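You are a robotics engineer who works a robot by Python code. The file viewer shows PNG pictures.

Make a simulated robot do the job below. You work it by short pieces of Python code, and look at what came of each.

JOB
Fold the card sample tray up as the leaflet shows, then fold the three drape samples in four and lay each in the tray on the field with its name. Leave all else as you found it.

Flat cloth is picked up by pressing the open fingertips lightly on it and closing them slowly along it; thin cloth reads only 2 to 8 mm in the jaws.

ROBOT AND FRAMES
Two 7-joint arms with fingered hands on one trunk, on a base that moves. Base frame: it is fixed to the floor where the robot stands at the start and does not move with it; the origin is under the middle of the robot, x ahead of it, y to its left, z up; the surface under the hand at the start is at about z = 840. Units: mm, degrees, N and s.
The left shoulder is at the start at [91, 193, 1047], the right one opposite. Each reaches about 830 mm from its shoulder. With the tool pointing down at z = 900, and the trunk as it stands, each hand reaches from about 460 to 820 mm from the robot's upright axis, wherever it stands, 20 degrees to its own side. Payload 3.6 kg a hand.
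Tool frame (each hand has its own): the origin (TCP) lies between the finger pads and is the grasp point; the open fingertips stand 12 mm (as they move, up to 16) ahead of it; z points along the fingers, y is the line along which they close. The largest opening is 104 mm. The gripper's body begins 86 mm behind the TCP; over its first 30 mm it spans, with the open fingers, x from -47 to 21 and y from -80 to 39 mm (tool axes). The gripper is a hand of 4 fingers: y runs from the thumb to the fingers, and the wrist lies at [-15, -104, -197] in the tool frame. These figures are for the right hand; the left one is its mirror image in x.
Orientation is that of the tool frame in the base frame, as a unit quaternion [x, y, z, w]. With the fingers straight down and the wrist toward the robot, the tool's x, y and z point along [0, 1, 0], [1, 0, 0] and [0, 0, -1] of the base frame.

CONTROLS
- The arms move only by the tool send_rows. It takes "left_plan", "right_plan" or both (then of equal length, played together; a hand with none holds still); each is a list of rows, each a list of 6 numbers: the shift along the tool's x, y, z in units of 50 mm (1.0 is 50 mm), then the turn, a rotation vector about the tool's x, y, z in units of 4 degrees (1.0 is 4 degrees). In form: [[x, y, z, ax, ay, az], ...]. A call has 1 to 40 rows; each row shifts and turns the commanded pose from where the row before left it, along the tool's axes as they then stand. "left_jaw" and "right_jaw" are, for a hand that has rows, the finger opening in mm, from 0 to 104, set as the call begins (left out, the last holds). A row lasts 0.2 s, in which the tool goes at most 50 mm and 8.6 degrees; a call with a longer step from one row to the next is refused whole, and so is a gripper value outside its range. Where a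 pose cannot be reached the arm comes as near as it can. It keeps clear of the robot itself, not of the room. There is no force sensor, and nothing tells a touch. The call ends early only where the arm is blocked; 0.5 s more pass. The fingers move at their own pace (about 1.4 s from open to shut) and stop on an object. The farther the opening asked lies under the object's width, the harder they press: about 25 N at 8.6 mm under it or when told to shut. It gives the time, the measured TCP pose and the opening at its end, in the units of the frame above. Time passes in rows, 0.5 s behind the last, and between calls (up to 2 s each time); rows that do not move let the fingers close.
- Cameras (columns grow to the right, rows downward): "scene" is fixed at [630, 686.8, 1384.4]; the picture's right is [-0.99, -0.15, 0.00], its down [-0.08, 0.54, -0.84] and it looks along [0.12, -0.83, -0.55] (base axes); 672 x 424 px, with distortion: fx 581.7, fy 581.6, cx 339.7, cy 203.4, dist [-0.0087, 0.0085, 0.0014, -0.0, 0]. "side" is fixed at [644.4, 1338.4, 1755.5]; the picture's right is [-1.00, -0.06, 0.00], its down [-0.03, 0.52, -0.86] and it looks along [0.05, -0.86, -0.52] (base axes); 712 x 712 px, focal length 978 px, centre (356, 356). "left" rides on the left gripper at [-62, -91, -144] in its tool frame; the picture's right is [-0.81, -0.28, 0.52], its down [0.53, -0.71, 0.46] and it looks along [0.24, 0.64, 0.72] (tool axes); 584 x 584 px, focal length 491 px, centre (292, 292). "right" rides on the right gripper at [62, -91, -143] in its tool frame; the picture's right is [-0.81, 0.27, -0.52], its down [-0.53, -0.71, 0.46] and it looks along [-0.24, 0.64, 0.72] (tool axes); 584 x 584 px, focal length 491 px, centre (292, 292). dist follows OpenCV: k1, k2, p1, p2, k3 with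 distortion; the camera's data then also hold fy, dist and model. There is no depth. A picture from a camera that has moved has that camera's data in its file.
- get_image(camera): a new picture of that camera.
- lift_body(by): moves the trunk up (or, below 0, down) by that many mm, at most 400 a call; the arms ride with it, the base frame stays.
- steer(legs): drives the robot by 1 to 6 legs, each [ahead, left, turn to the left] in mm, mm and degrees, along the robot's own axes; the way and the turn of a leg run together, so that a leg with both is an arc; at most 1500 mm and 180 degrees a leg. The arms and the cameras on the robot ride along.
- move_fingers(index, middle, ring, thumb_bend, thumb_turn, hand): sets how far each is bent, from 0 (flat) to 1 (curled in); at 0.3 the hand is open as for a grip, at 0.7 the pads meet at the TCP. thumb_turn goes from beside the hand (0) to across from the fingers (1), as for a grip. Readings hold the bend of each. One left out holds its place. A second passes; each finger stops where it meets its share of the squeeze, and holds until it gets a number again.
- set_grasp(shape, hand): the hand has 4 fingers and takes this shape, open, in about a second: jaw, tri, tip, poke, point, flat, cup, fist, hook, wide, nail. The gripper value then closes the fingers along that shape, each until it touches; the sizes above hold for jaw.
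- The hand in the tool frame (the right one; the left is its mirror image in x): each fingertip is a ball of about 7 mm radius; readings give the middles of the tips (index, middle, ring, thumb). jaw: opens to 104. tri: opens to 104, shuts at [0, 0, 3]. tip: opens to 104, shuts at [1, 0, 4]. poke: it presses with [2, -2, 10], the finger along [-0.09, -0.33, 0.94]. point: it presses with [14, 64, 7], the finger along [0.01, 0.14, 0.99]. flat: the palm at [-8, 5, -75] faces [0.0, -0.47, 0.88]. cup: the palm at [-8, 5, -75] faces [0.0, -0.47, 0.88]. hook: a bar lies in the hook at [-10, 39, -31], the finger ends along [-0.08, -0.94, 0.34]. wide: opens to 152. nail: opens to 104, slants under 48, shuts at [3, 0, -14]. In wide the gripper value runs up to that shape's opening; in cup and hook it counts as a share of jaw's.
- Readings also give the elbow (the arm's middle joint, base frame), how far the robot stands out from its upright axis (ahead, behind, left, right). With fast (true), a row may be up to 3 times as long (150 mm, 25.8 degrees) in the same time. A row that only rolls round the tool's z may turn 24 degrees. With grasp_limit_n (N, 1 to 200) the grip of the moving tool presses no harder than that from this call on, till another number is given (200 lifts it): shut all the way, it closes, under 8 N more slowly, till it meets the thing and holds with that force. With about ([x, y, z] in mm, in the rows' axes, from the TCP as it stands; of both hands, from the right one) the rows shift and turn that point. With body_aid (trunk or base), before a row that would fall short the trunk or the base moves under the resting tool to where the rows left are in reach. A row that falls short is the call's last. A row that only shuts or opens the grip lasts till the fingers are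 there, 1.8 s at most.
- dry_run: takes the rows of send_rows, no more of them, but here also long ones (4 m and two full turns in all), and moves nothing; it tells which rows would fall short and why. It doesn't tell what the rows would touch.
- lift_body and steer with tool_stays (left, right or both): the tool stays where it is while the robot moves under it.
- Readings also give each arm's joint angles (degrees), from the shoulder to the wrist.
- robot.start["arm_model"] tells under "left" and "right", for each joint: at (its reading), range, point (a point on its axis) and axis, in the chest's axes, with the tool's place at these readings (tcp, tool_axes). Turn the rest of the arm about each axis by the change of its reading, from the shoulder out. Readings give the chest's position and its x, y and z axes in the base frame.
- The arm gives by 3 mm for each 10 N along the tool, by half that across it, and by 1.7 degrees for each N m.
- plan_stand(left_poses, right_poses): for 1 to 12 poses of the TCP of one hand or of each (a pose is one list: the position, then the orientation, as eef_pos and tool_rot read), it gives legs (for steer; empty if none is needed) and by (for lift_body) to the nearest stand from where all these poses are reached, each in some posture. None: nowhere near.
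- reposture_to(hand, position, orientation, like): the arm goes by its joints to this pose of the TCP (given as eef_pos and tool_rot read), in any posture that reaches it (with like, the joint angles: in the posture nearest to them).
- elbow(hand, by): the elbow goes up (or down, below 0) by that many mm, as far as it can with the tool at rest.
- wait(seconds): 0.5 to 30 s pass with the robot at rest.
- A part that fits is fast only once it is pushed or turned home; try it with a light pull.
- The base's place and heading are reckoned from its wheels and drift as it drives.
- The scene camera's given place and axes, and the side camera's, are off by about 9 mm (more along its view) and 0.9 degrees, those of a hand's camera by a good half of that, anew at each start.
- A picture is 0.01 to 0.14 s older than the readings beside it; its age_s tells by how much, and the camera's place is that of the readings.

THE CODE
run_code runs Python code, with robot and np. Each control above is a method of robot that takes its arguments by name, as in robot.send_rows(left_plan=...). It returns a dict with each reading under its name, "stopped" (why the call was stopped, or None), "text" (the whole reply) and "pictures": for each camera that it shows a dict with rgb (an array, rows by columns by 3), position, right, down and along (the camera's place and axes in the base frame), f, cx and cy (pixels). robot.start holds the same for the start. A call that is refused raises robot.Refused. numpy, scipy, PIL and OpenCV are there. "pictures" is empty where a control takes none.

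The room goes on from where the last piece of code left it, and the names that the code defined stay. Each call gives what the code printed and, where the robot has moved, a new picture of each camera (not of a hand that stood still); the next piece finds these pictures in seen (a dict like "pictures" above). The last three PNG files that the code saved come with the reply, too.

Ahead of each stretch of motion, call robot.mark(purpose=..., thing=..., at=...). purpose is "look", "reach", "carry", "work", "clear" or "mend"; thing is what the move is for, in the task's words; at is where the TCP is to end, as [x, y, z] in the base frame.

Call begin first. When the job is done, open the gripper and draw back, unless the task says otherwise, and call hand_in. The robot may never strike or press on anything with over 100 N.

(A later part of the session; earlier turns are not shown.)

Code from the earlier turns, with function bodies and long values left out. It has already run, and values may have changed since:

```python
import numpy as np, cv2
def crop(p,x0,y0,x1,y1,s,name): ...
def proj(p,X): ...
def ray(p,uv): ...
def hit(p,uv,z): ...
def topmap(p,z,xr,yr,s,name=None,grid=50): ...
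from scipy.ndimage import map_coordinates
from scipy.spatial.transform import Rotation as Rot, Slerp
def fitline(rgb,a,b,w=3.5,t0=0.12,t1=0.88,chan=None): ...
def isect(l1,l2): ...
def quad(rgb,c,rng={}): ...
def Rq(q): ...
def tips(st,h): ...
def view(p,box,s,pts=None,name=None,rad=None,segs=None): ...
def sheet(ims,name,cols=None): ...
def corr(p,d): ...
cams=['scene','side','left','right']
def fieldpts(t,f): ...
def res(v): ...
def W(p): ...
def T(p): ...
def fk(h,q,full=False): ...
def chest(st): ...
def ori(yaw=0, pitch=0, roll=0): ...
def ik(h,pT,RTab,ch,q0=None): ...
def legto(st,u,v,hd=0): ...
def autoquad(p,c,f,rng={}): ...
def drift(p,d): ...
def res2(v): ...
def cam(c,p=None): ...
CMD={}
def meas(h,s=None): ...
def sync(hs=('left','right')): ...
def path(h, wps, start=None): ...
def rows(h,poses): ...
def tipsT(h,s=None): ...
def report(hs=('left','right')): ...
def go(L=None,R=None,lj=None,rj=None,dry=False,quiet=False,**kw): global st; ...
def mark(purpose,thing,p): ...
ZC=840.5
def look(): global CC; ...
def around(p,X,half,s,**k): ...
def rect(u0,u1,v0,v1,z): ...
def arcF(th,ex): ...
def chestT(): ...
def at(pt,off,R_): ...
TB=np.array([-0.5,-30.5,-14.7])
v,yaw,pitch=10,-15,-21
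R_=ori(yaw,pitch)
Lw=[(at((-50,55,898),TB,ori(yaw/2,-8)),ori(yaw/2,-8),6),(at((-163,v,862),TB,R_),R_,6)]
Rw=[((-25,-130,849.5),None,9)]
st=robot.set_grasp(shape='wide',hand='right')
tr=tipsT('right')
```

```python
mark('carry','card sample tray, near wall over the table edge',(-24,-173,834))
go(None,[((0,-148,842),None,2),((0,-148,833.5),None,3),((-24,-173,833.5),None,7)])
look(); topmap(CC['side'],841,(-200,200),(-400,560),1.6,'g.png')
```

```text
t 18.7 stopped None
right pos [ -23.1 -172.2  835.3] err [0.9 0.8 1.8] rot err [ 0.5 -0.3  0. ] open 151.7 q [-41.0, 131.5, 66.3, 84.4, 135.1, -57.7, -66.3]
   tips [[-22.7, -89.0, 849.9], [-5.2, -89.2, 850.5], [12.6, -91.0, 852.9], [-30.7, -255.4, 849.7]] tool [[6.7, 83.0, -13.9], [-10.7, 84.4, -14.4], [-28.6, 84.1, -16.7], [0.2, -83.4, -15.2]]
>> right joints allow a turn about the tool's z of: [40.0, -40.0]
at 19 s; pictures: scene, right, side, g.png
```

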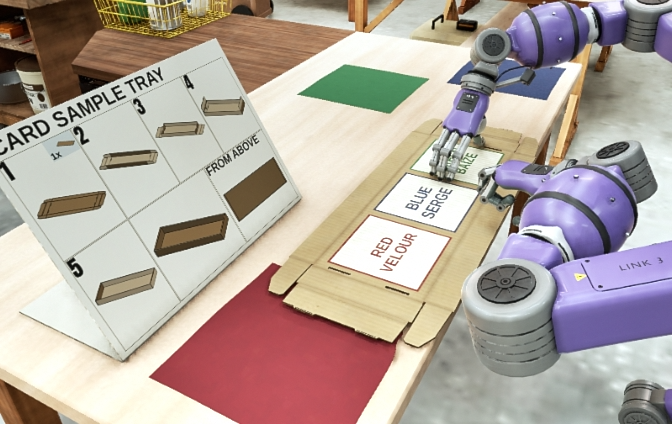

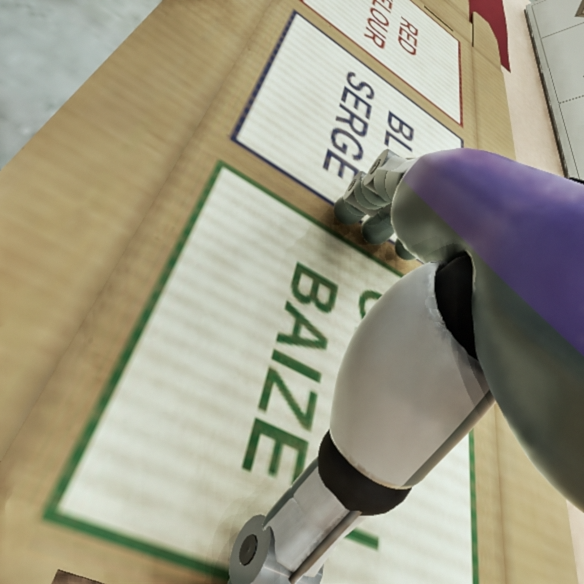

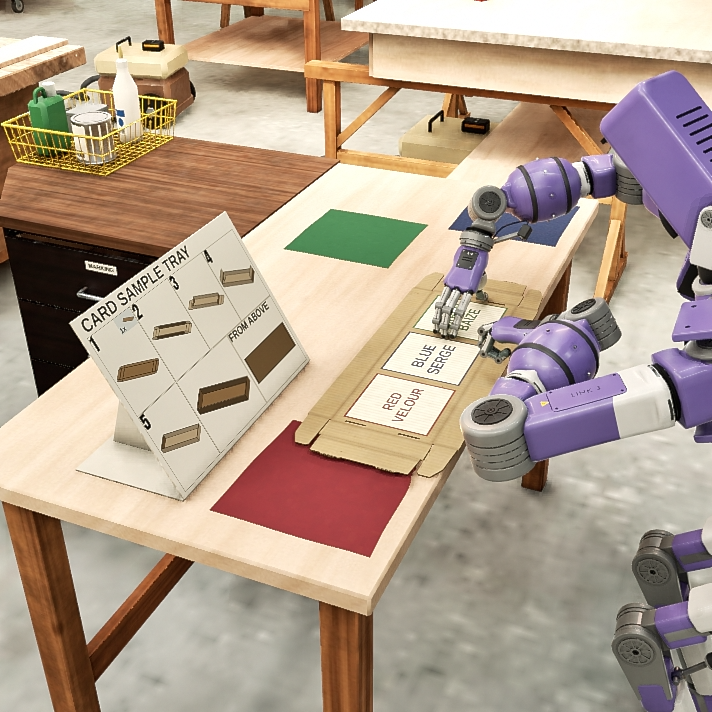

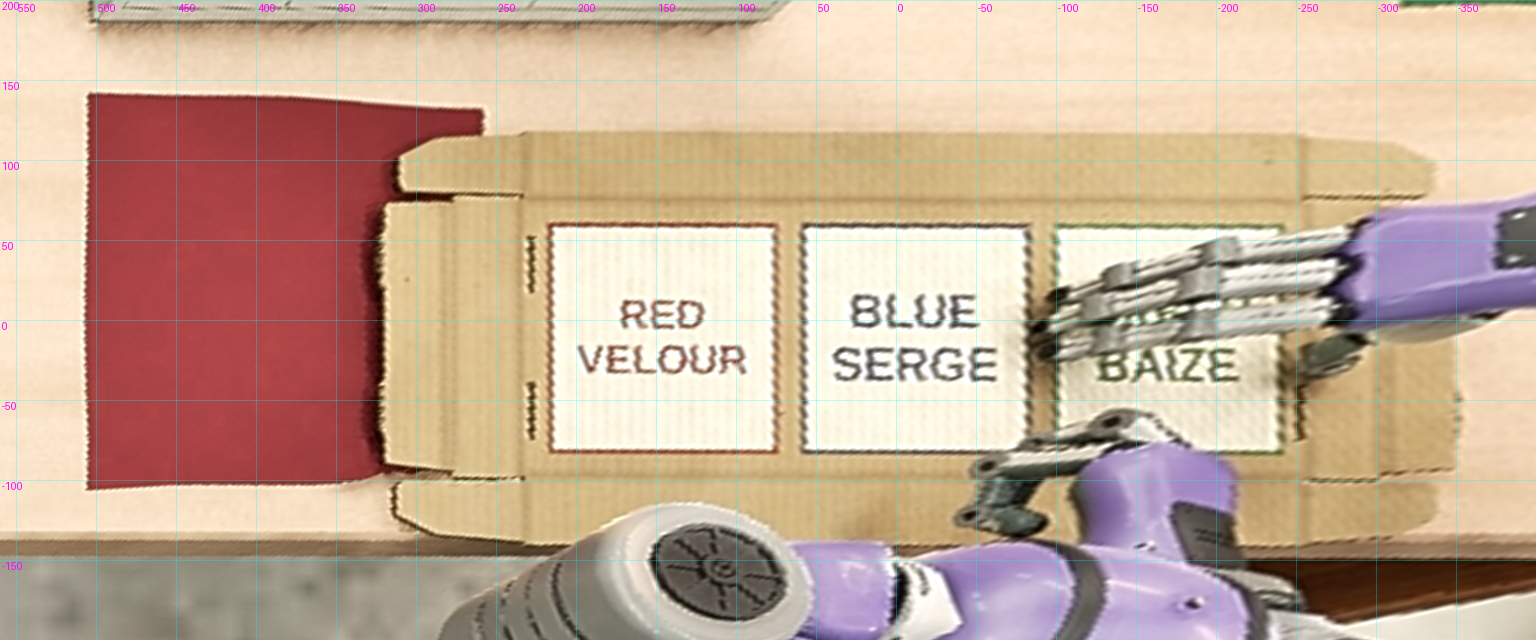

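```python
mark('carry','card sample tray, near wall over the table edge',(-41,-173,830))
go(None,[((-24,-173,828),None,2),((-41,-173,828),None,5)])
look(); topmap(CC['side'],841,(-200,200),(-400,560),1.6,'g.png')
```

```text
t 20.6 stopped None
right pos [ -36.7 -171.3  834.4] err [4.3 1.7 6.4] rot err [ 1.  -0.7 -0.6] open 150.8 q [-40.1, 128.7, 65.6, 89.4, 133.9, -55.3, -64.4]
   tips [[-35.5, -88.3, 849.8], [-15.7, -89.3, 850.1], [-0.3, -90.7, 853.0], [-45.1, -255.1, 848.4]] tool [[6.7, 83.0, -13.9], [-13.1, 83.9, -14.0], [-28.6, 84.1, -16.7], [0.0, -83.9, -15.6]]
>> right joints allow a turn about the tool's z of: [40.0, -50.0]
at 21 s; pictures: scene, right, side, g.png
```

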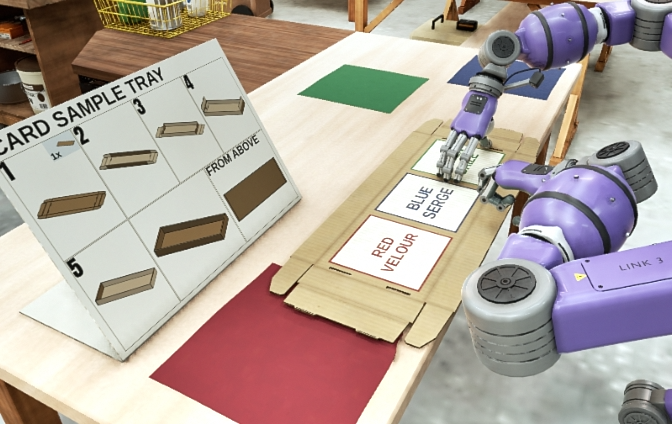

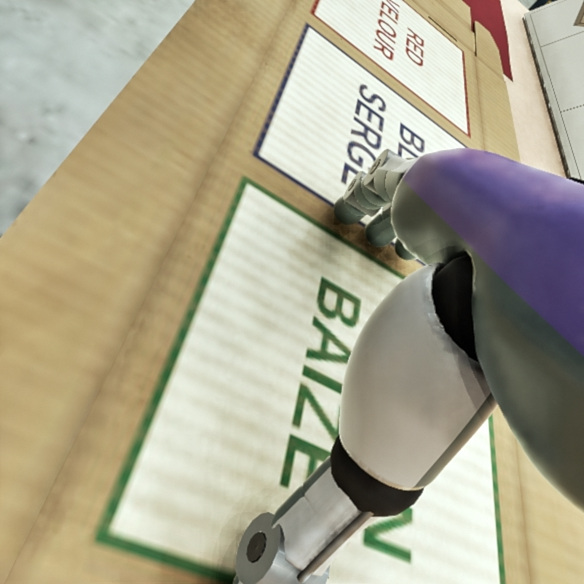

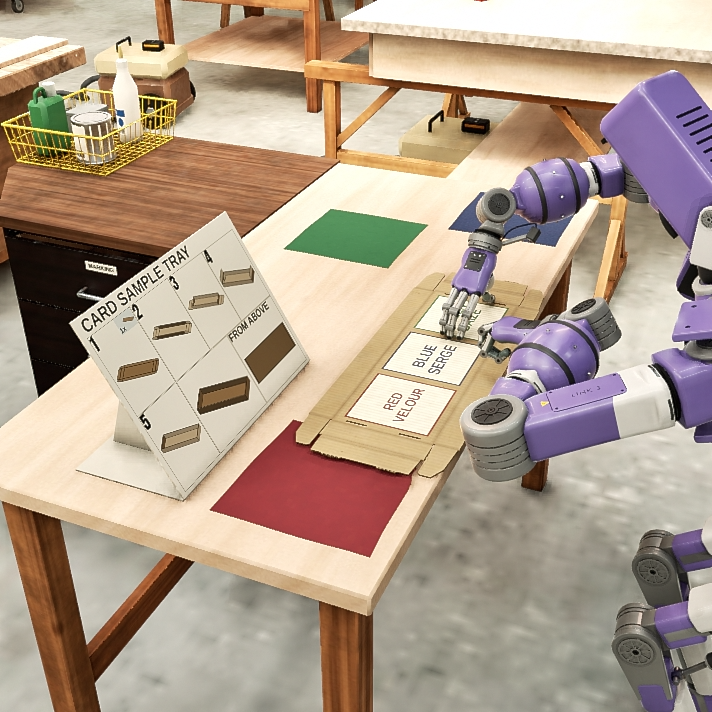

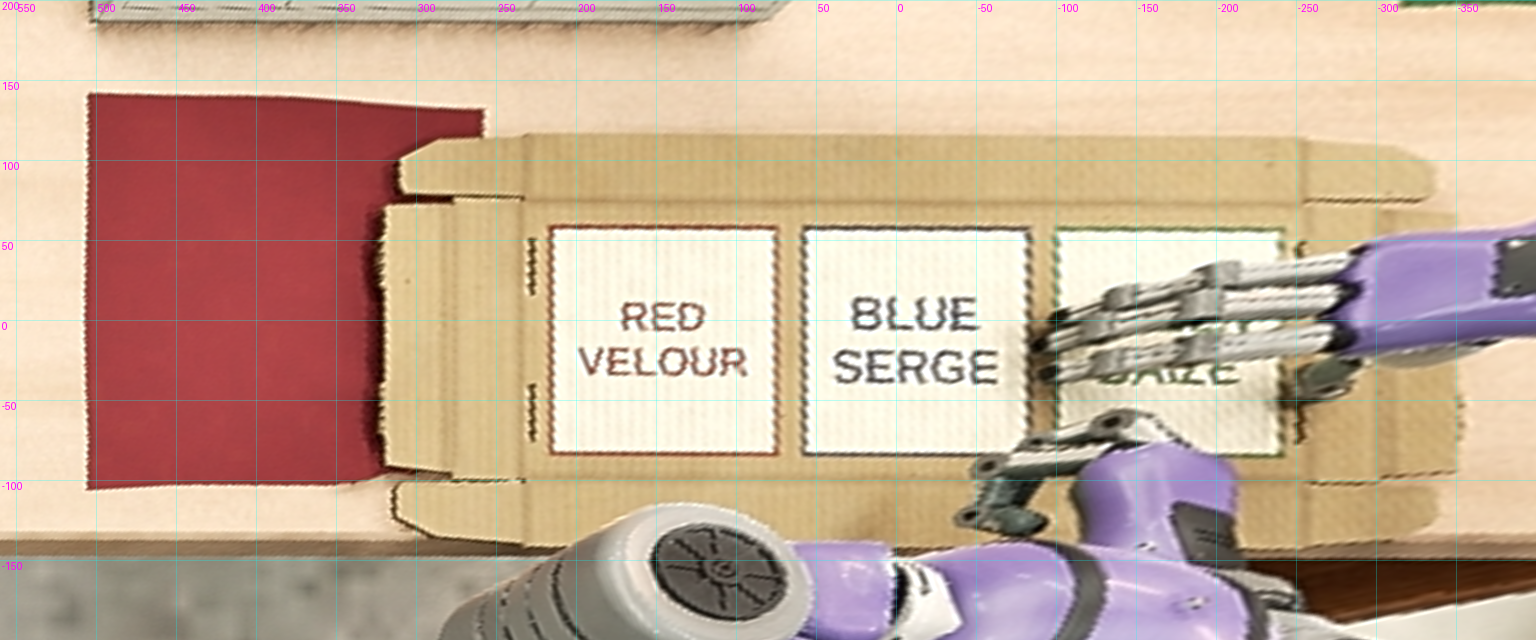

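```python
def traypose(p,z=ZC,guess=(0,0,0),fields='RBG',show=None):
    # fit the printed borders: maximise darkness along projected borders
    g=p['rgb'].astype(float).mean(2); from scipy.ndimage import gaussian_filter
    hp=gaussian_filter(g,0.7)-gaussian_filter(g,3.0); pts=[]
    for f in fields:
        c={'R':157.8,'B':0,'G':-157.8}[f]; r=np.array(rect(-70.9,70.9,c-70.9,c+70.9,z))
        for i in range(4): pts+=list(np.linspace(r[i],r[i+1],40))
    pts=np.array(pts)
    def X(x): return pts@Rot.from_euler('z',x[2],degrees=True).as_matrix().T+[x[0],x[1],0]
    def cost(x):
        uv=proj(p,X(x)); return np.clip(map_coordinates(hp,[uv[:,1],uv[:,0]],order=1,cval=0),-60,25).mean()
    from scipy.optimize import minimize
    best=min(((cost(np.array(guess)+[a,b,c]),tuple(np.array(guess)+[a,b,c])) for a in np.arange(-8,8.1,1.5) for b in np.arange(-8,8.1,1.5) for c in np.arange(-2,2.1,0.5)))
    s=minimize(cost,best[1],method='Nelder-Mead',options=dict(initial_simplex=np.array(best[1])+np.vstack([np.zeros(3),np.diag([1,1,0.3])])))
    return s.x.round(2),round(s.fun,1)
for c in cams: print(c,[traypose(CC[c],z,(-12,-11,0)) for z in(ZC,842)])
report(['left'])
tl=tipsT('left')
sg=[[(u,-130,z),(u,100,z)] for u,z in[(-143,842),(-139,834),(-139,810)]]
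view(CC['left'],(150,150,584,584),3,name='g.png',pts=tl[[0,3]],rad=7,segs=sg)
view(CC['left'],(300,250,480,430),7,name='h.png')
```

```text
scene [(array([-12.84, -13.39,  -0.19]), np.float64(-37.6)), (array([-13.57, -11.39,  -0.19]), np.float64(-37.6))]
side [(array([-12.88, -13.32,  -0.19]), np.float64(-34.5)), (array([-13.68, -11.12,  -0.2 ]), np.float64(-34.7))]
left [(array([ -9.26, -12.76,  -0.1 ]), np.float64(-12.5)), (array([-11.96, -12.24,  -0.14]), np.float64(-13.5))]
right [(array([-9.67, -9.5 ,  0.02]), np.float64(-18.9)), (array([-10.48, -12.55,   0.14]), np.float64(-22.4))]
t 20.6 stopped None
left pos [-132.     1.3  857.3] err [-1.7 -0.5 -1.9] rot err [ 0.3 -0.2 -0.2] open 45.8 q [106.0, 32.2, -83.4, 143.2, 17.8, -99.3, 82.6]
   tips [[-110.1, -5.7, 880.7], [-148.3, 14.7, 899.9], [-151.1, 31.8, 907.6], [-165.9, 9.6, 860.7]] tool [[-0.9, 29.8, -13.6], [9.0, -2.6, -46.6], [24.8, -6.6, -56.3], [-0.8, -31.4, -15.8]]
>> right joints allow a turn about the tool's z of: [40.0, -50.0]
at 21 s; pictures: g.png, h.png
```

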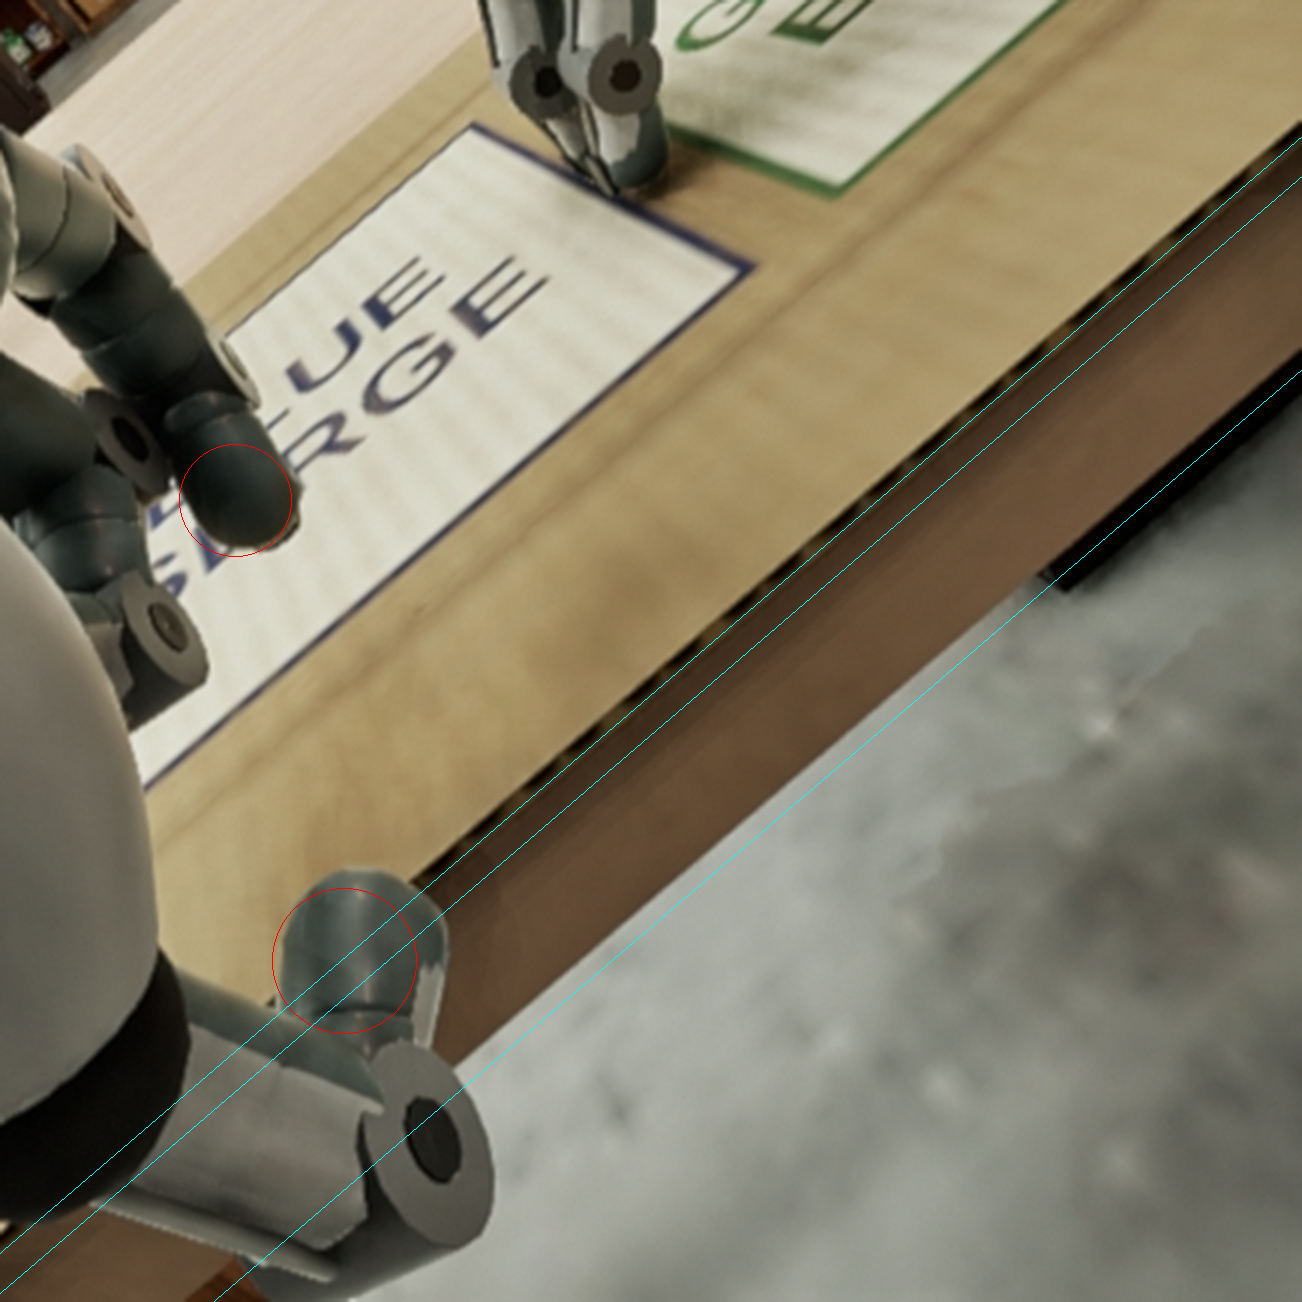

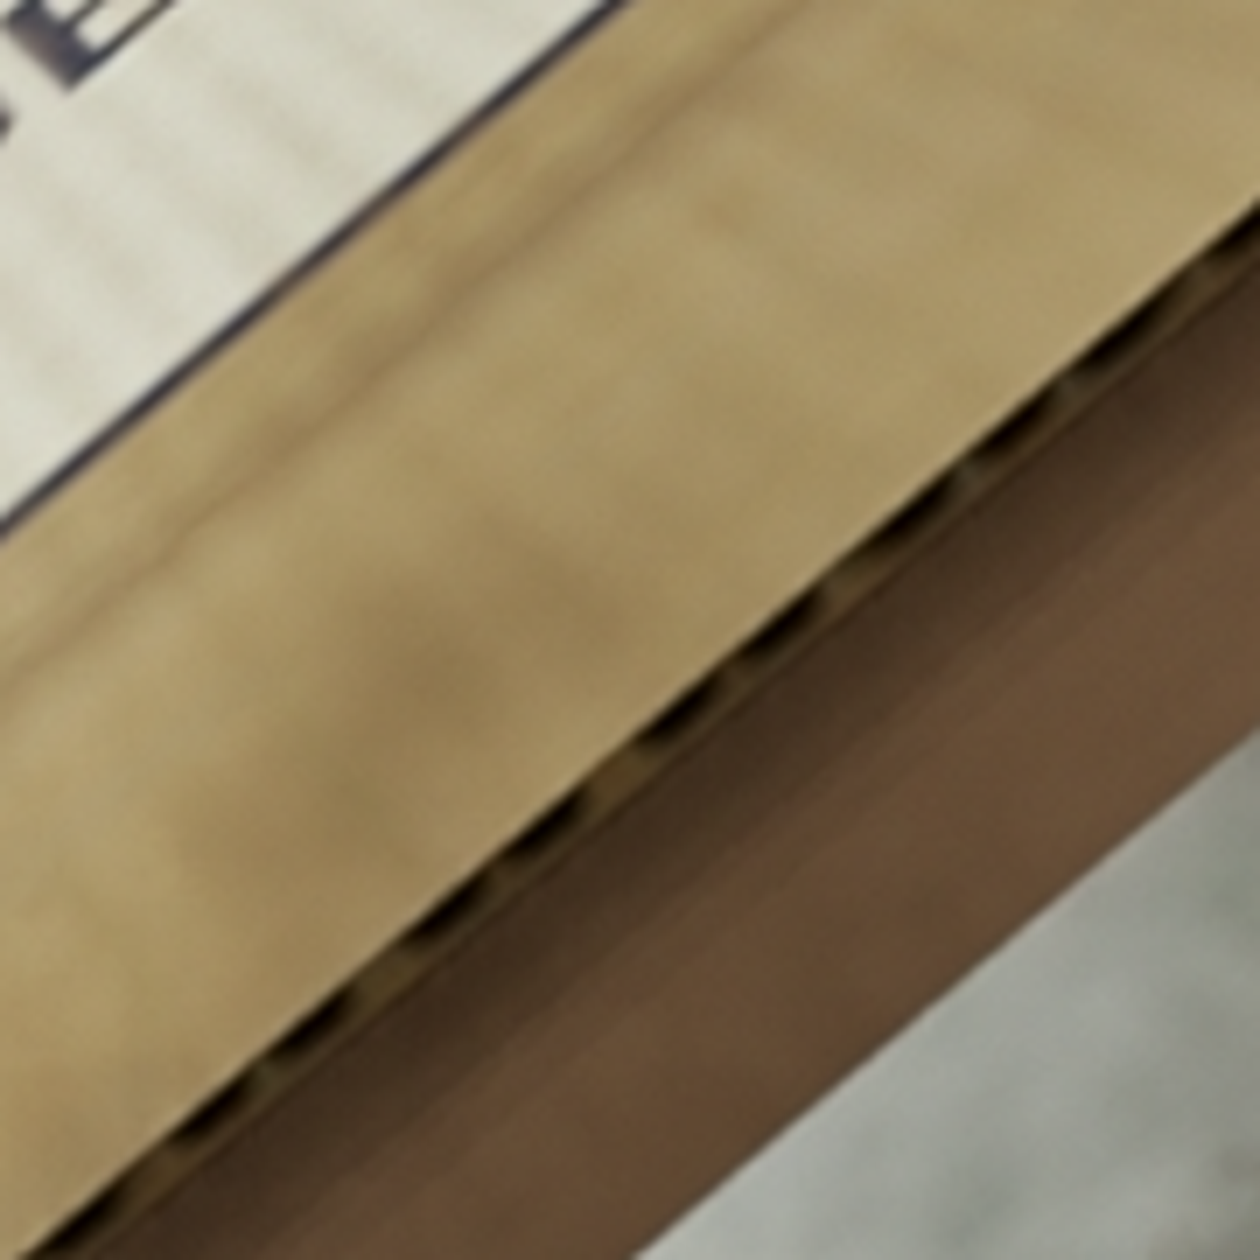

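```python
ZC=843; ZT=840
TB=np.array([-0.8,-31.0,-15.3]); Rn=ori(-15,-23.5); vN=10
def nearpt(th,r=38,off=9.3,H=(-100,842.3)):
    t=np.radians(th); return np.array([H[0]-r*np.cos(t)-off*np.sin(t),vN,H[1]+r*np.sin(t)-off*np.cos(t)])
print([nearpt(t).round(1).tolist() for t in(0,20,30,45,60,90,115)])
off=np.array([1.5,0,0.5])  # measured minus commanded seen here is about -1.8,-1
L1=[(at(np.array((-158,vN,840))+off,TB,Rn),Rn,3),(at(np.array((-154,vN,832))+off,TB,Rn),Rn,2),(at(np.array((-146,vN,831.5))+off,TB,Rn),Rn,2),(at(np.array((-145.5,vN,841))+off,TB,Rn),Rn,2),(at(np.array((-139.5,vN,849))+off,TB,Rn),Rn,2)]
L2=[(at(nearpt(t)+off,TB,Rn),Rn,2) for t in(40,60,80,100,115)]
go(L1+L2,dry=True)
```

```text
[[-138.0, 10.0, 833.0], [-138.9, 10.0, 846.6], [-137.6, 10.0, 853.2], [-133.4, 10.0, 862.6], [-127.1, 10.0, 870.6], [-109.3, 10.0, 880.3], [-92.4, 10.0, 880.7]]
left rows 21 max step [8.4 0.8]
every row is in reach
left fingertips at the last pose, as now bent (base frame): [[585.0, -152.0, 904.0], [555.0, -119.0, 921.0], [558.0, -102.0, 928.0], [539.0, -120.0, 880.0]]
at 21 s; pictures: scene, side
```

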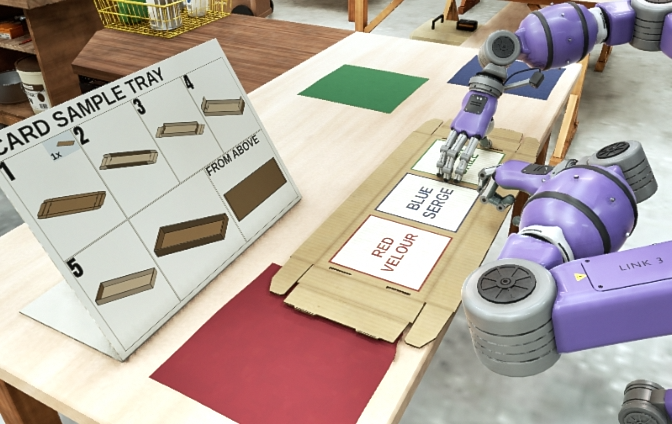

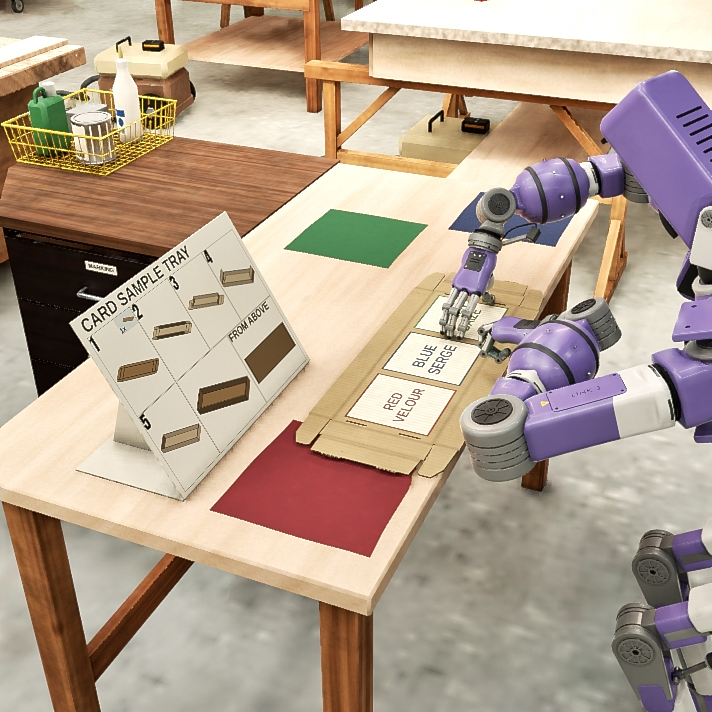

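```python
mark('work','card sample tray, near long wall',L1[-1][0])
go(L1,[((-37,-172,829),None,3)])
look(); tl=tipsT('left')
sheet([around(CC['scene'],tl[3],63,6,pts=tl[[0,3]],rad=7),around(CC['left'],tl[3],126,3,pts=tl[[0,3]],rad=7)],'e.png',2)
```

```text
t 23.3 stopped None
left pos [-1.078e+02  6.000e-01  8.465e+02] err [-3.3 -1.2 -1.3] rot err [ 0.3  0.1 -0.2] open 46.6 q [105.0, 34.1, -85.2, 139.1, 13.4, -92.7, 81.9]
   tips [[-86.8, -6.1, 870.8], [-125.6, 14.6, 888.3], [-128.7, 31.8, 895.7], [-141.5, 8.7, 846.6]] tool [[-0.9, 29.8, -13.6], [9.0, -2.6, -46.6], [24.8, -6.6, -56.3], [-1.1, -31.8, -13.8]]
right pos [ -36.1 -170.   835.1] err [0.9 2.  6.1] rot err [ 1.2 -0.4 -0.6] open 150.8 q [-40.2, 129.2, 65.8, 88.6, 134.2, -55.6, -64.6]
   tips [[-34.8, -87.1, 850.8], [-14.7, -89.2, 850.1], [0.4, -89.5, 853.8], [-44.4, -253.8, 848.9]] tool [[6.7, 83.0, -13.9], [-13.6, 82.8, -13.1], [-28.6, 84.1, -16.7], [0.0, -83.9, -15.6]]
>> left joints allow a turn about the tool's z of: [270.0, -20.0]
>> right joints allow a turn about the tool's z of: [40.0, -50.0]
at 23 s; pictures: scene, left, side, e.png
```

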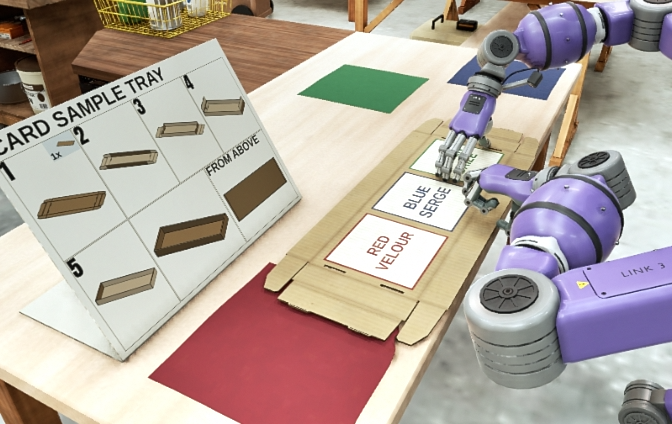

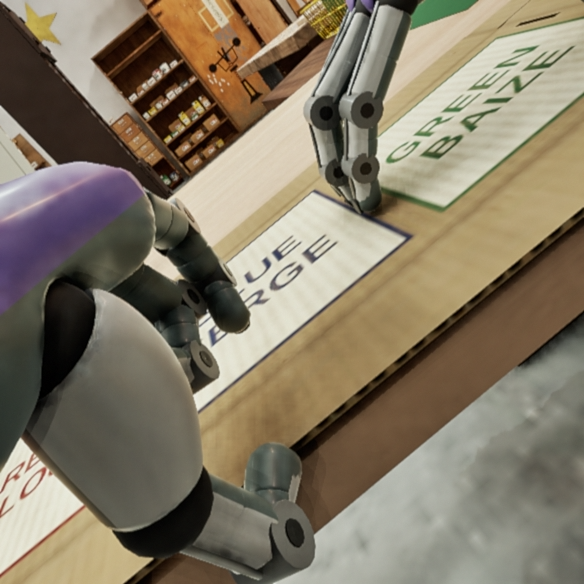

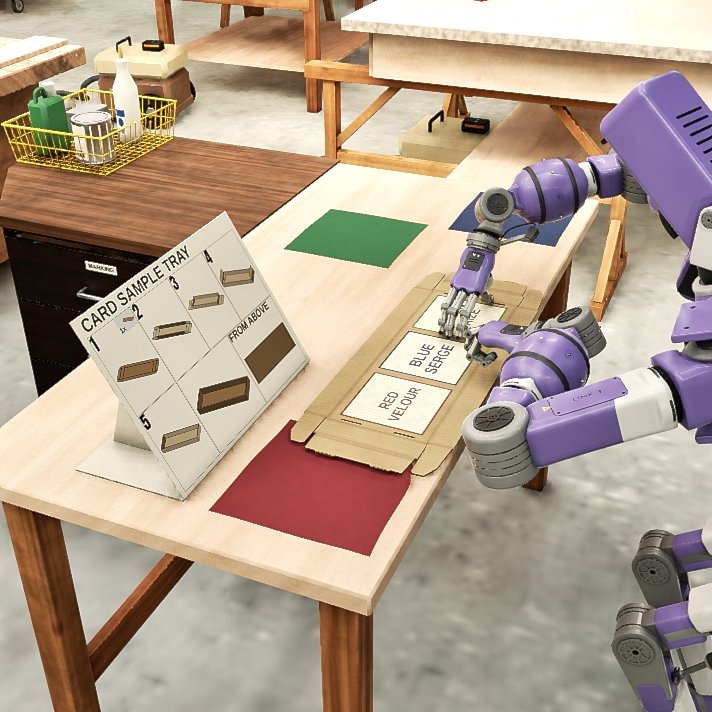

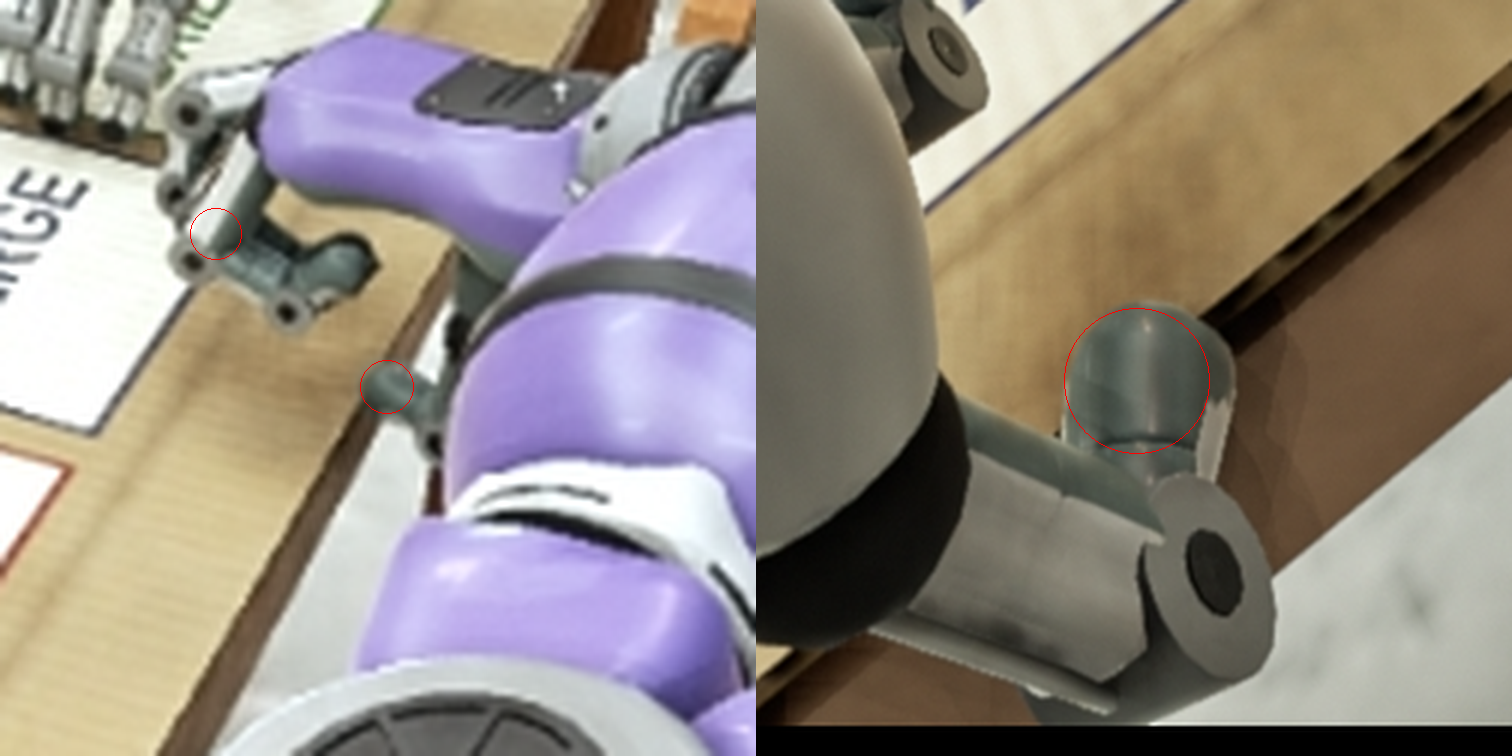

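```python
for c in cams: print(c,[traypose(CC[c],z,(-9,-11,-1)) for z in(843,845)])
view(CC['left'],(230,180,584,534),4,name='g.png')
topmap(CC['side'],843,(-200,200),(-400,560),1.6,'h.png')
```

```text
scene [(array([ -8.71, -10.49,  -1.06]), np.float64(-33.8)), (array([-9.72, -7.9 , -1.09]), np.float64(-32.3))]
side [(array([-8.74, -9.89, -1.05]), np.float64(-33.9)), (array([-9.82, -7.  , -1.07]), np.float64(-33.5))]
left [(array([-10.13, -10.17,  -1.32]), np.float64(-9.0)), (array([-13.83,  -9.57,  -1.34]), np.float64(-9.7))]
right [(array([ -4.95, -15.89,  -0.59]), np.float64(-15.1)), (array([-6.26, -5.45, -0.18]), np.float64(-6.9))]
at 23 s; pictures: g.png, h.png
```

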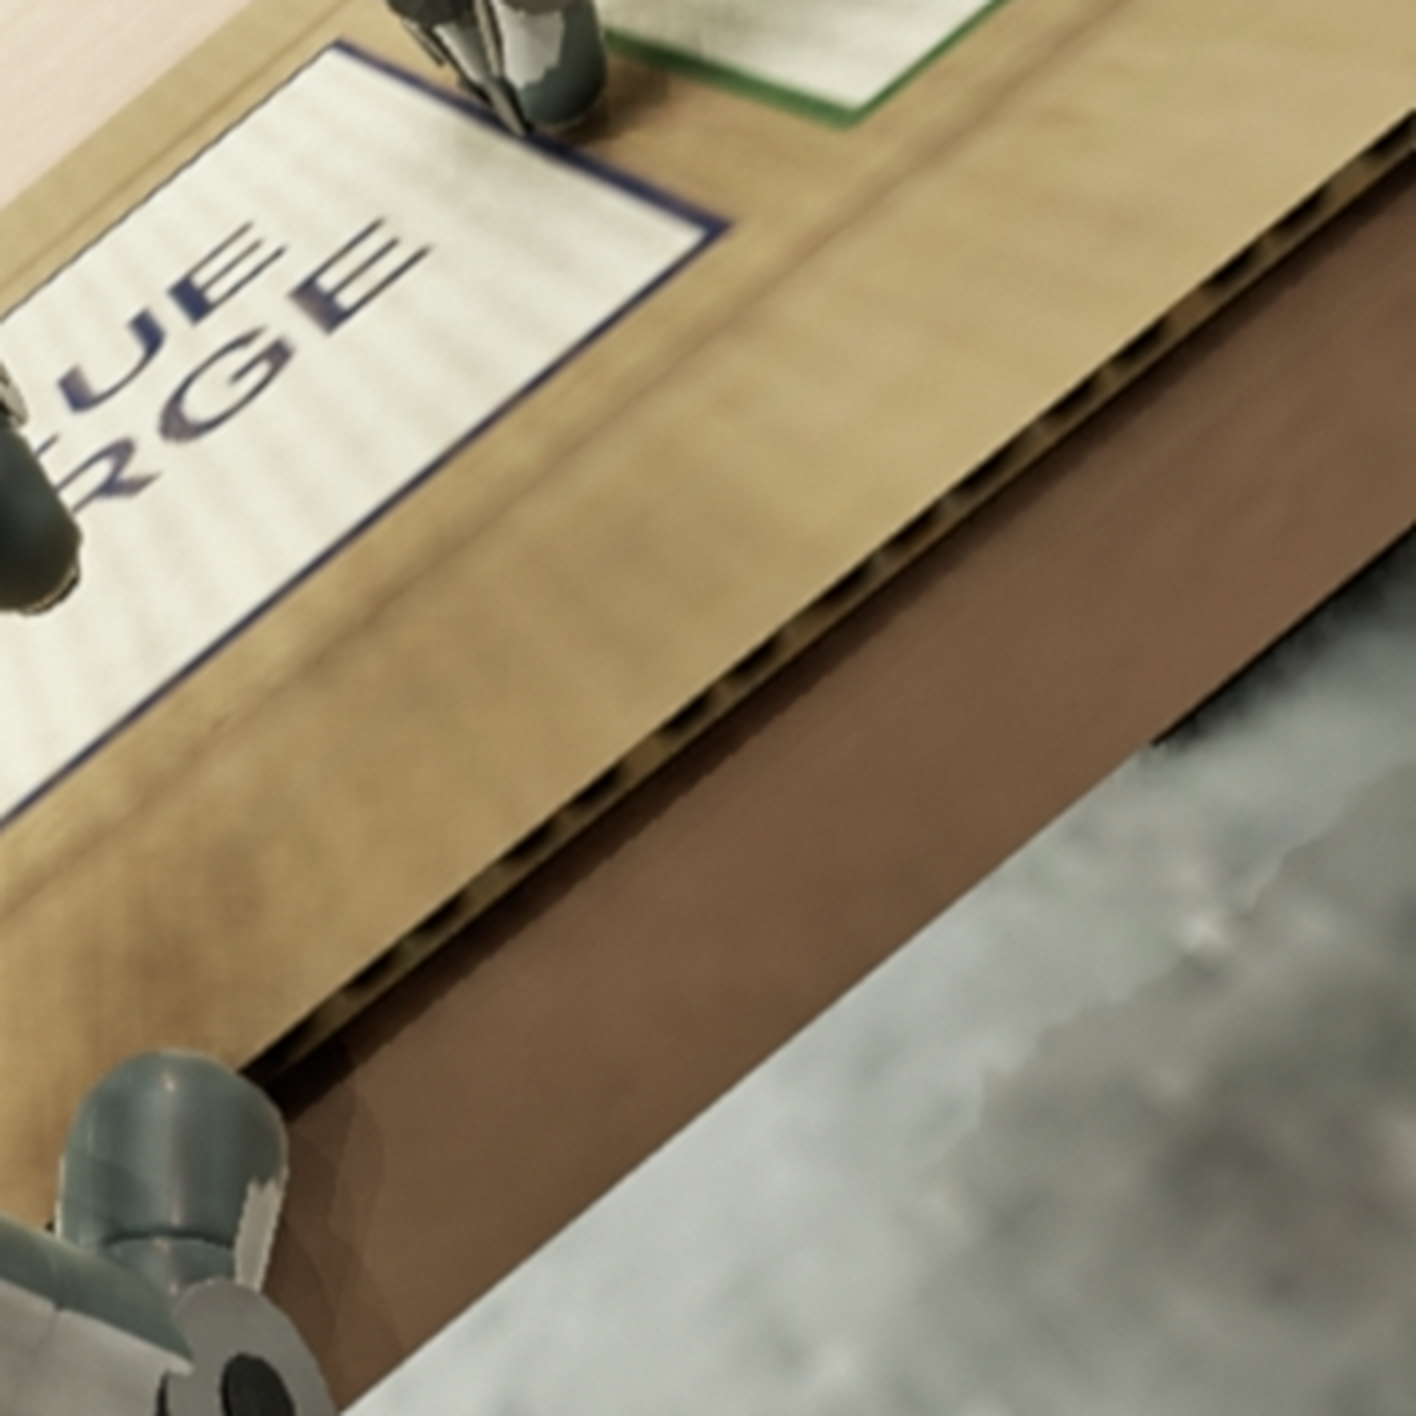

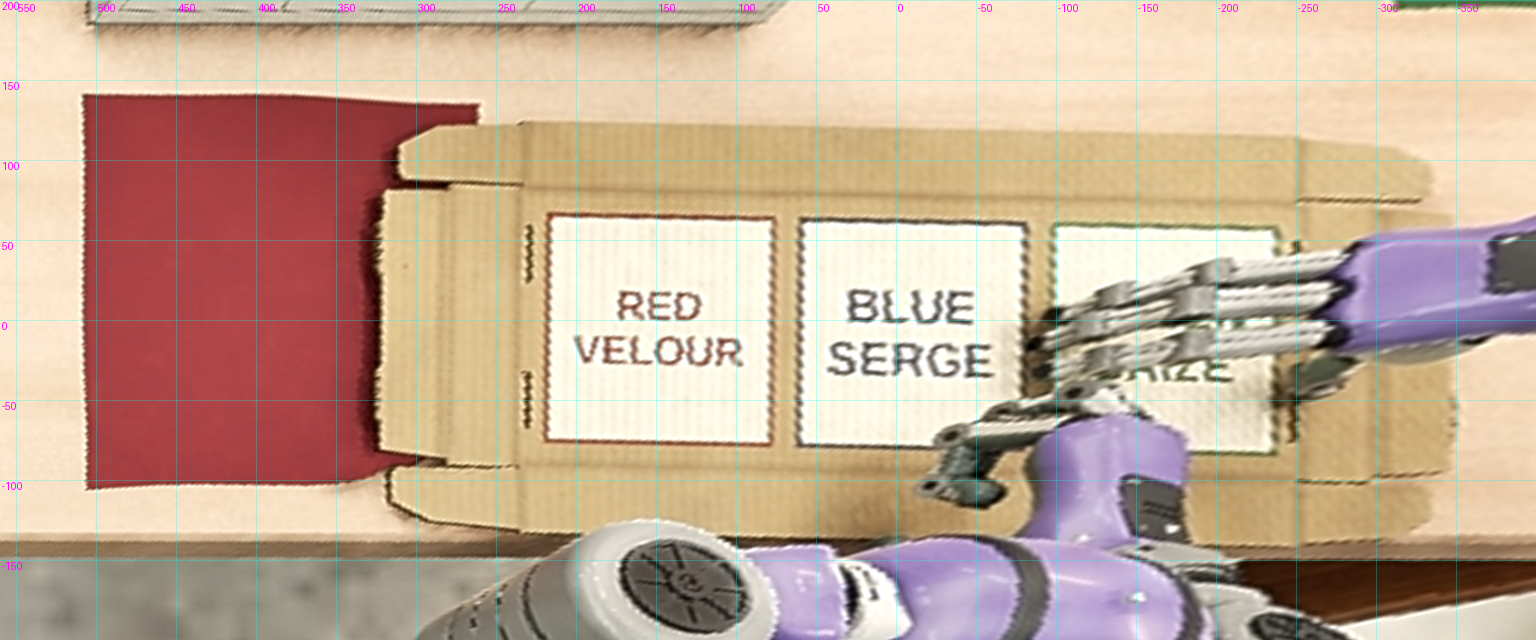

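```python
IB=np.array([-0.9,29.8,-13.6]); RTH=np.array([-0.3,-82.7,-14.3])
Rp=ori(0,10); vF=40; RL=ori(70,-8)
Lw=[(CMD['left'][0]+[-3,4,22],Rn,2),(at((40,vF,890),IB,ori(-5,-5)),ori(-5,-5),4),(at((134,vF,862),IB,Rp),Rp,4),(at((133,vF,847.3),IB,Rp),Rp,3),(at((104.5,vF,847.3),IB,Rp),Rp,7)]
Rw=[((-37,-172,850),None,2),((-45,-170,855),None,6),(at((-158,-205,866),RTH,RL),RL,9)]
r=go(Lw,Rw,dry=True)
assert 'every row' in r['text']
mark('mend','card sample tray, push it further over the table edge',Lw[-1][0])
go(Lw,Rw)
look()
for c in cams: print(c,traypose(CC[c],843,(-33,-10,0)))
topmap(CC['side'],843,(-200,200),(-400,560),1.6,'h.png')
```

```text
left rows 20 max step [41.1  5.3]
right rows 20 max step [15.8  1.9]
every row is in reach
left fingertips at the last pose, as now bent (base frame): [[734.0, -158.0, 848.0], [712.0, -139.0, 886.0], [715.0, -123.0, 896.0], [676.0, -137.0, 858.0]]
right fingertips at the last pose, as now bent (base frame): [[505.0, -169.0, 888.0], [520.0, -181.0, 887.0], [532.0, -190.0, 891.0], [404.0, -301.0, 867.0]]
t 27.7 stopped None
left pos [ 74.  38. 842.] err [ 1.2 -2.9  2.9] rot err [ 0.1 -0.5  0.1] open 45.0 q [116.7, 18.6, -74.1, 74.3, 56.1, -83.7, 53.2]
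   tips [[105.6, 37.1, 850.5], [79.1, 46.9, 888.4], [76.7, 62.7, 898.7], [46.9, 37.6, 861.1]] tool [[-0.9, 29.8, -13.6], [9.0, -2.6, -46.6], [24.8, -6.6, -56.3], [-0.3, -29.8, -14.4]]
right pos [-129.  -126.5  865.2] err [ 0.6 -0.4  1.9] rot err [-0.2 -0.2  0.1] open 150.8 q [-26.0, 115.3, 55.9, 122.6, 116.6, -35.2, -29.3]
   tips [[-108.1, -48.6, 890.3], [-92.0, -54.5, 890.0], [-74.7, -60.0, 893.4], [-157.4, -206.6, 868.5]] tool [[6.7, 83.0, -13.9], [-10.4, 82.9, -13.5], [-28.6, 84.1, -16.7], [-0.6, -83.8, -14.9]]
>> left joints allow a turn about the tool's z of: [80.0, -70.0]
>> right joints allow a turn about the tool's z of: [10.0, -120.0]
scene (array([-29.65,  -5.36,   0.56]), np.float64(-4.2))
side (array([-35.53,  -3.29,  -0.91]), np.float64(-4.2))
left (array([-36.86, -17.78,   0.43]), np.float64(-0.6))
right (array([-39.9 ,  -7.53,  -1.44]), np.float64(-1.0))
at 28 s; pictures: scene, right, left, side, h.png
```

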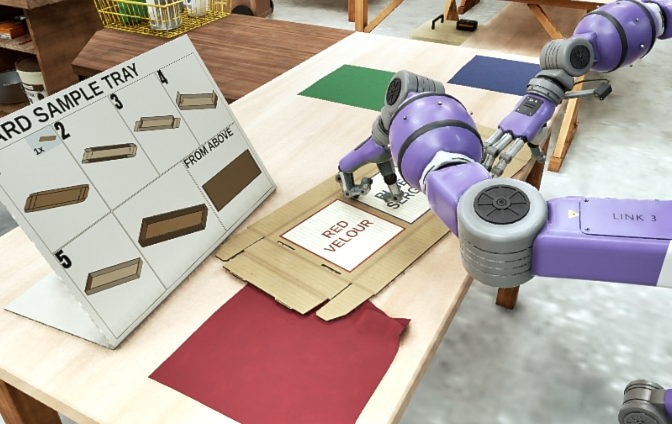

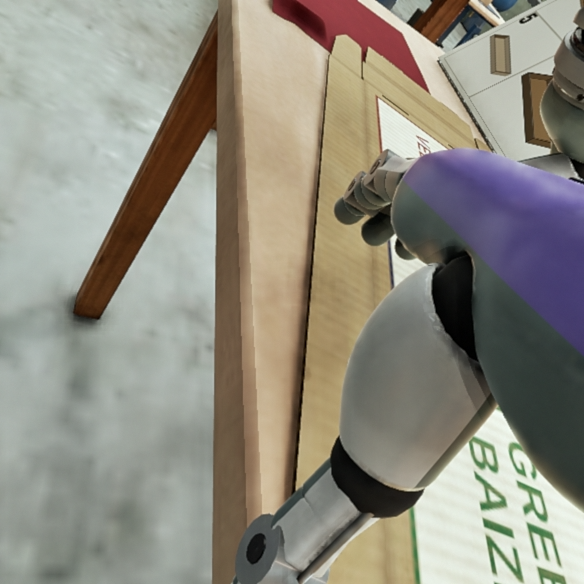

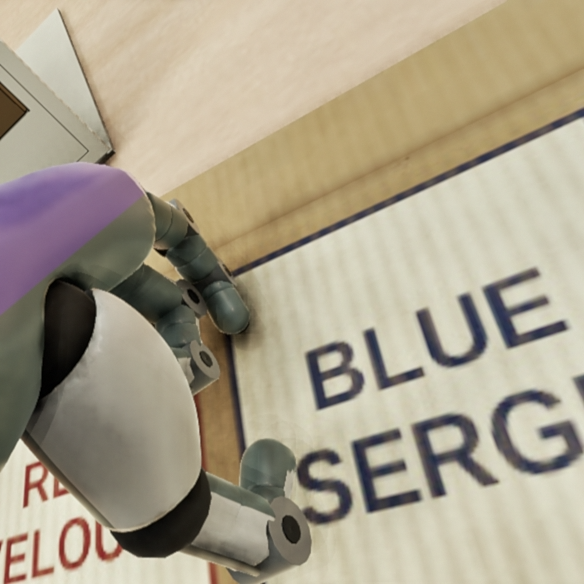

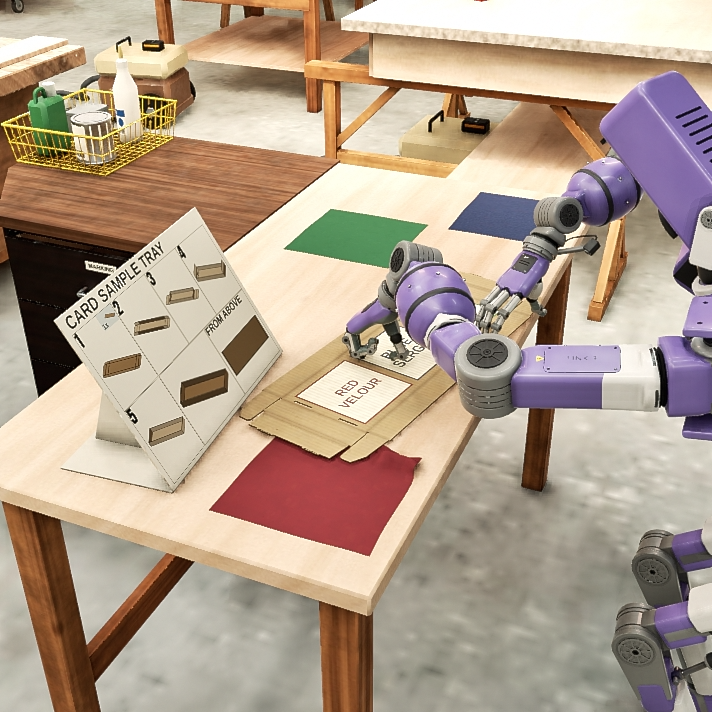

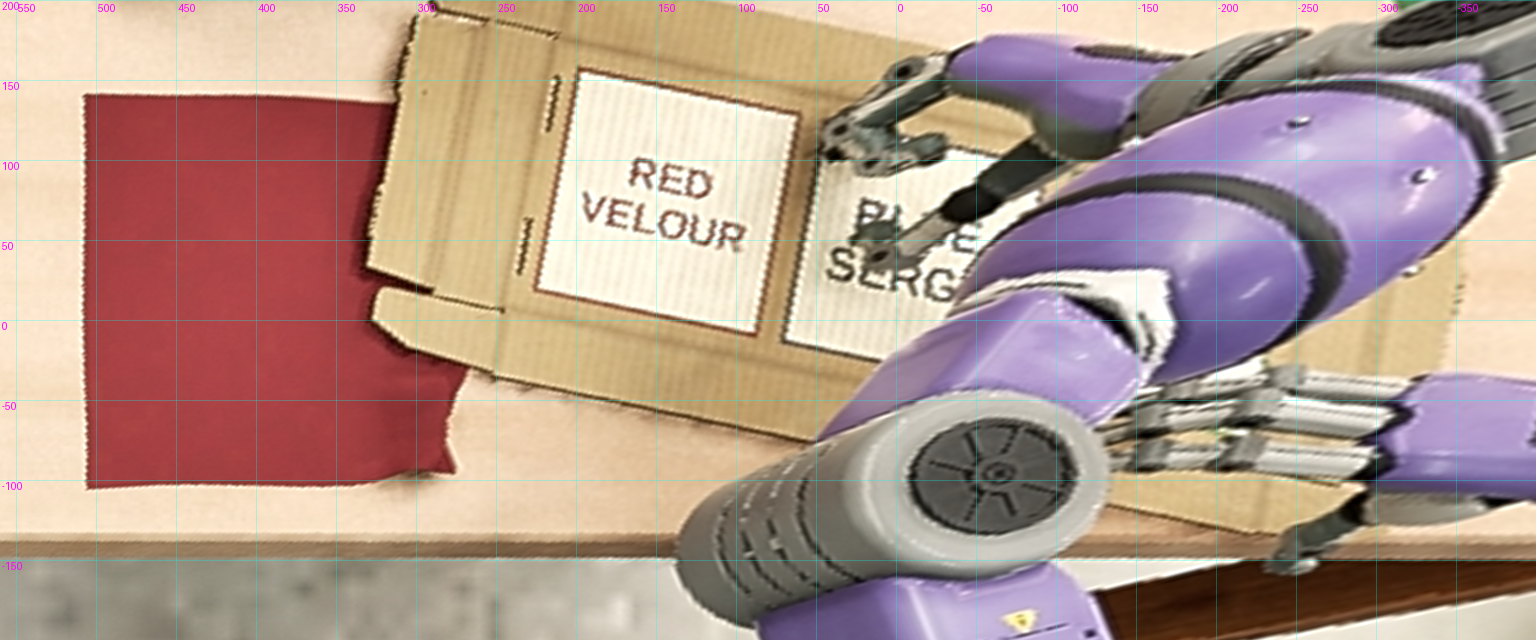

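```python
for c in cams: print(c,traypose(CC[c],843,(46,-12,-11.5)))
topmap(CC['side'],841,(-160,480),(-400,580),1.5,'h.png')
topmap(CC['scene'],841,(-160,480),(-400,580),1.5,'g.png')
view(CC['scene'],(170,150,470,380),5,name='i.png')
```

```text
scene (array([ 41.79, -12.2 , -11.66]), np.float64(-20.6))
side (array([ 42.49, -11.6 , -11.45]), np.float64(-20.9))
left (array([ 43.49, -15.28, -11.94]), np.float64(-3.5))
right (array([ 42.7 , -19.58, -11.31]), np.float64(-6.7))
at 28 s; pictures: h.png, g.png, i.png
```

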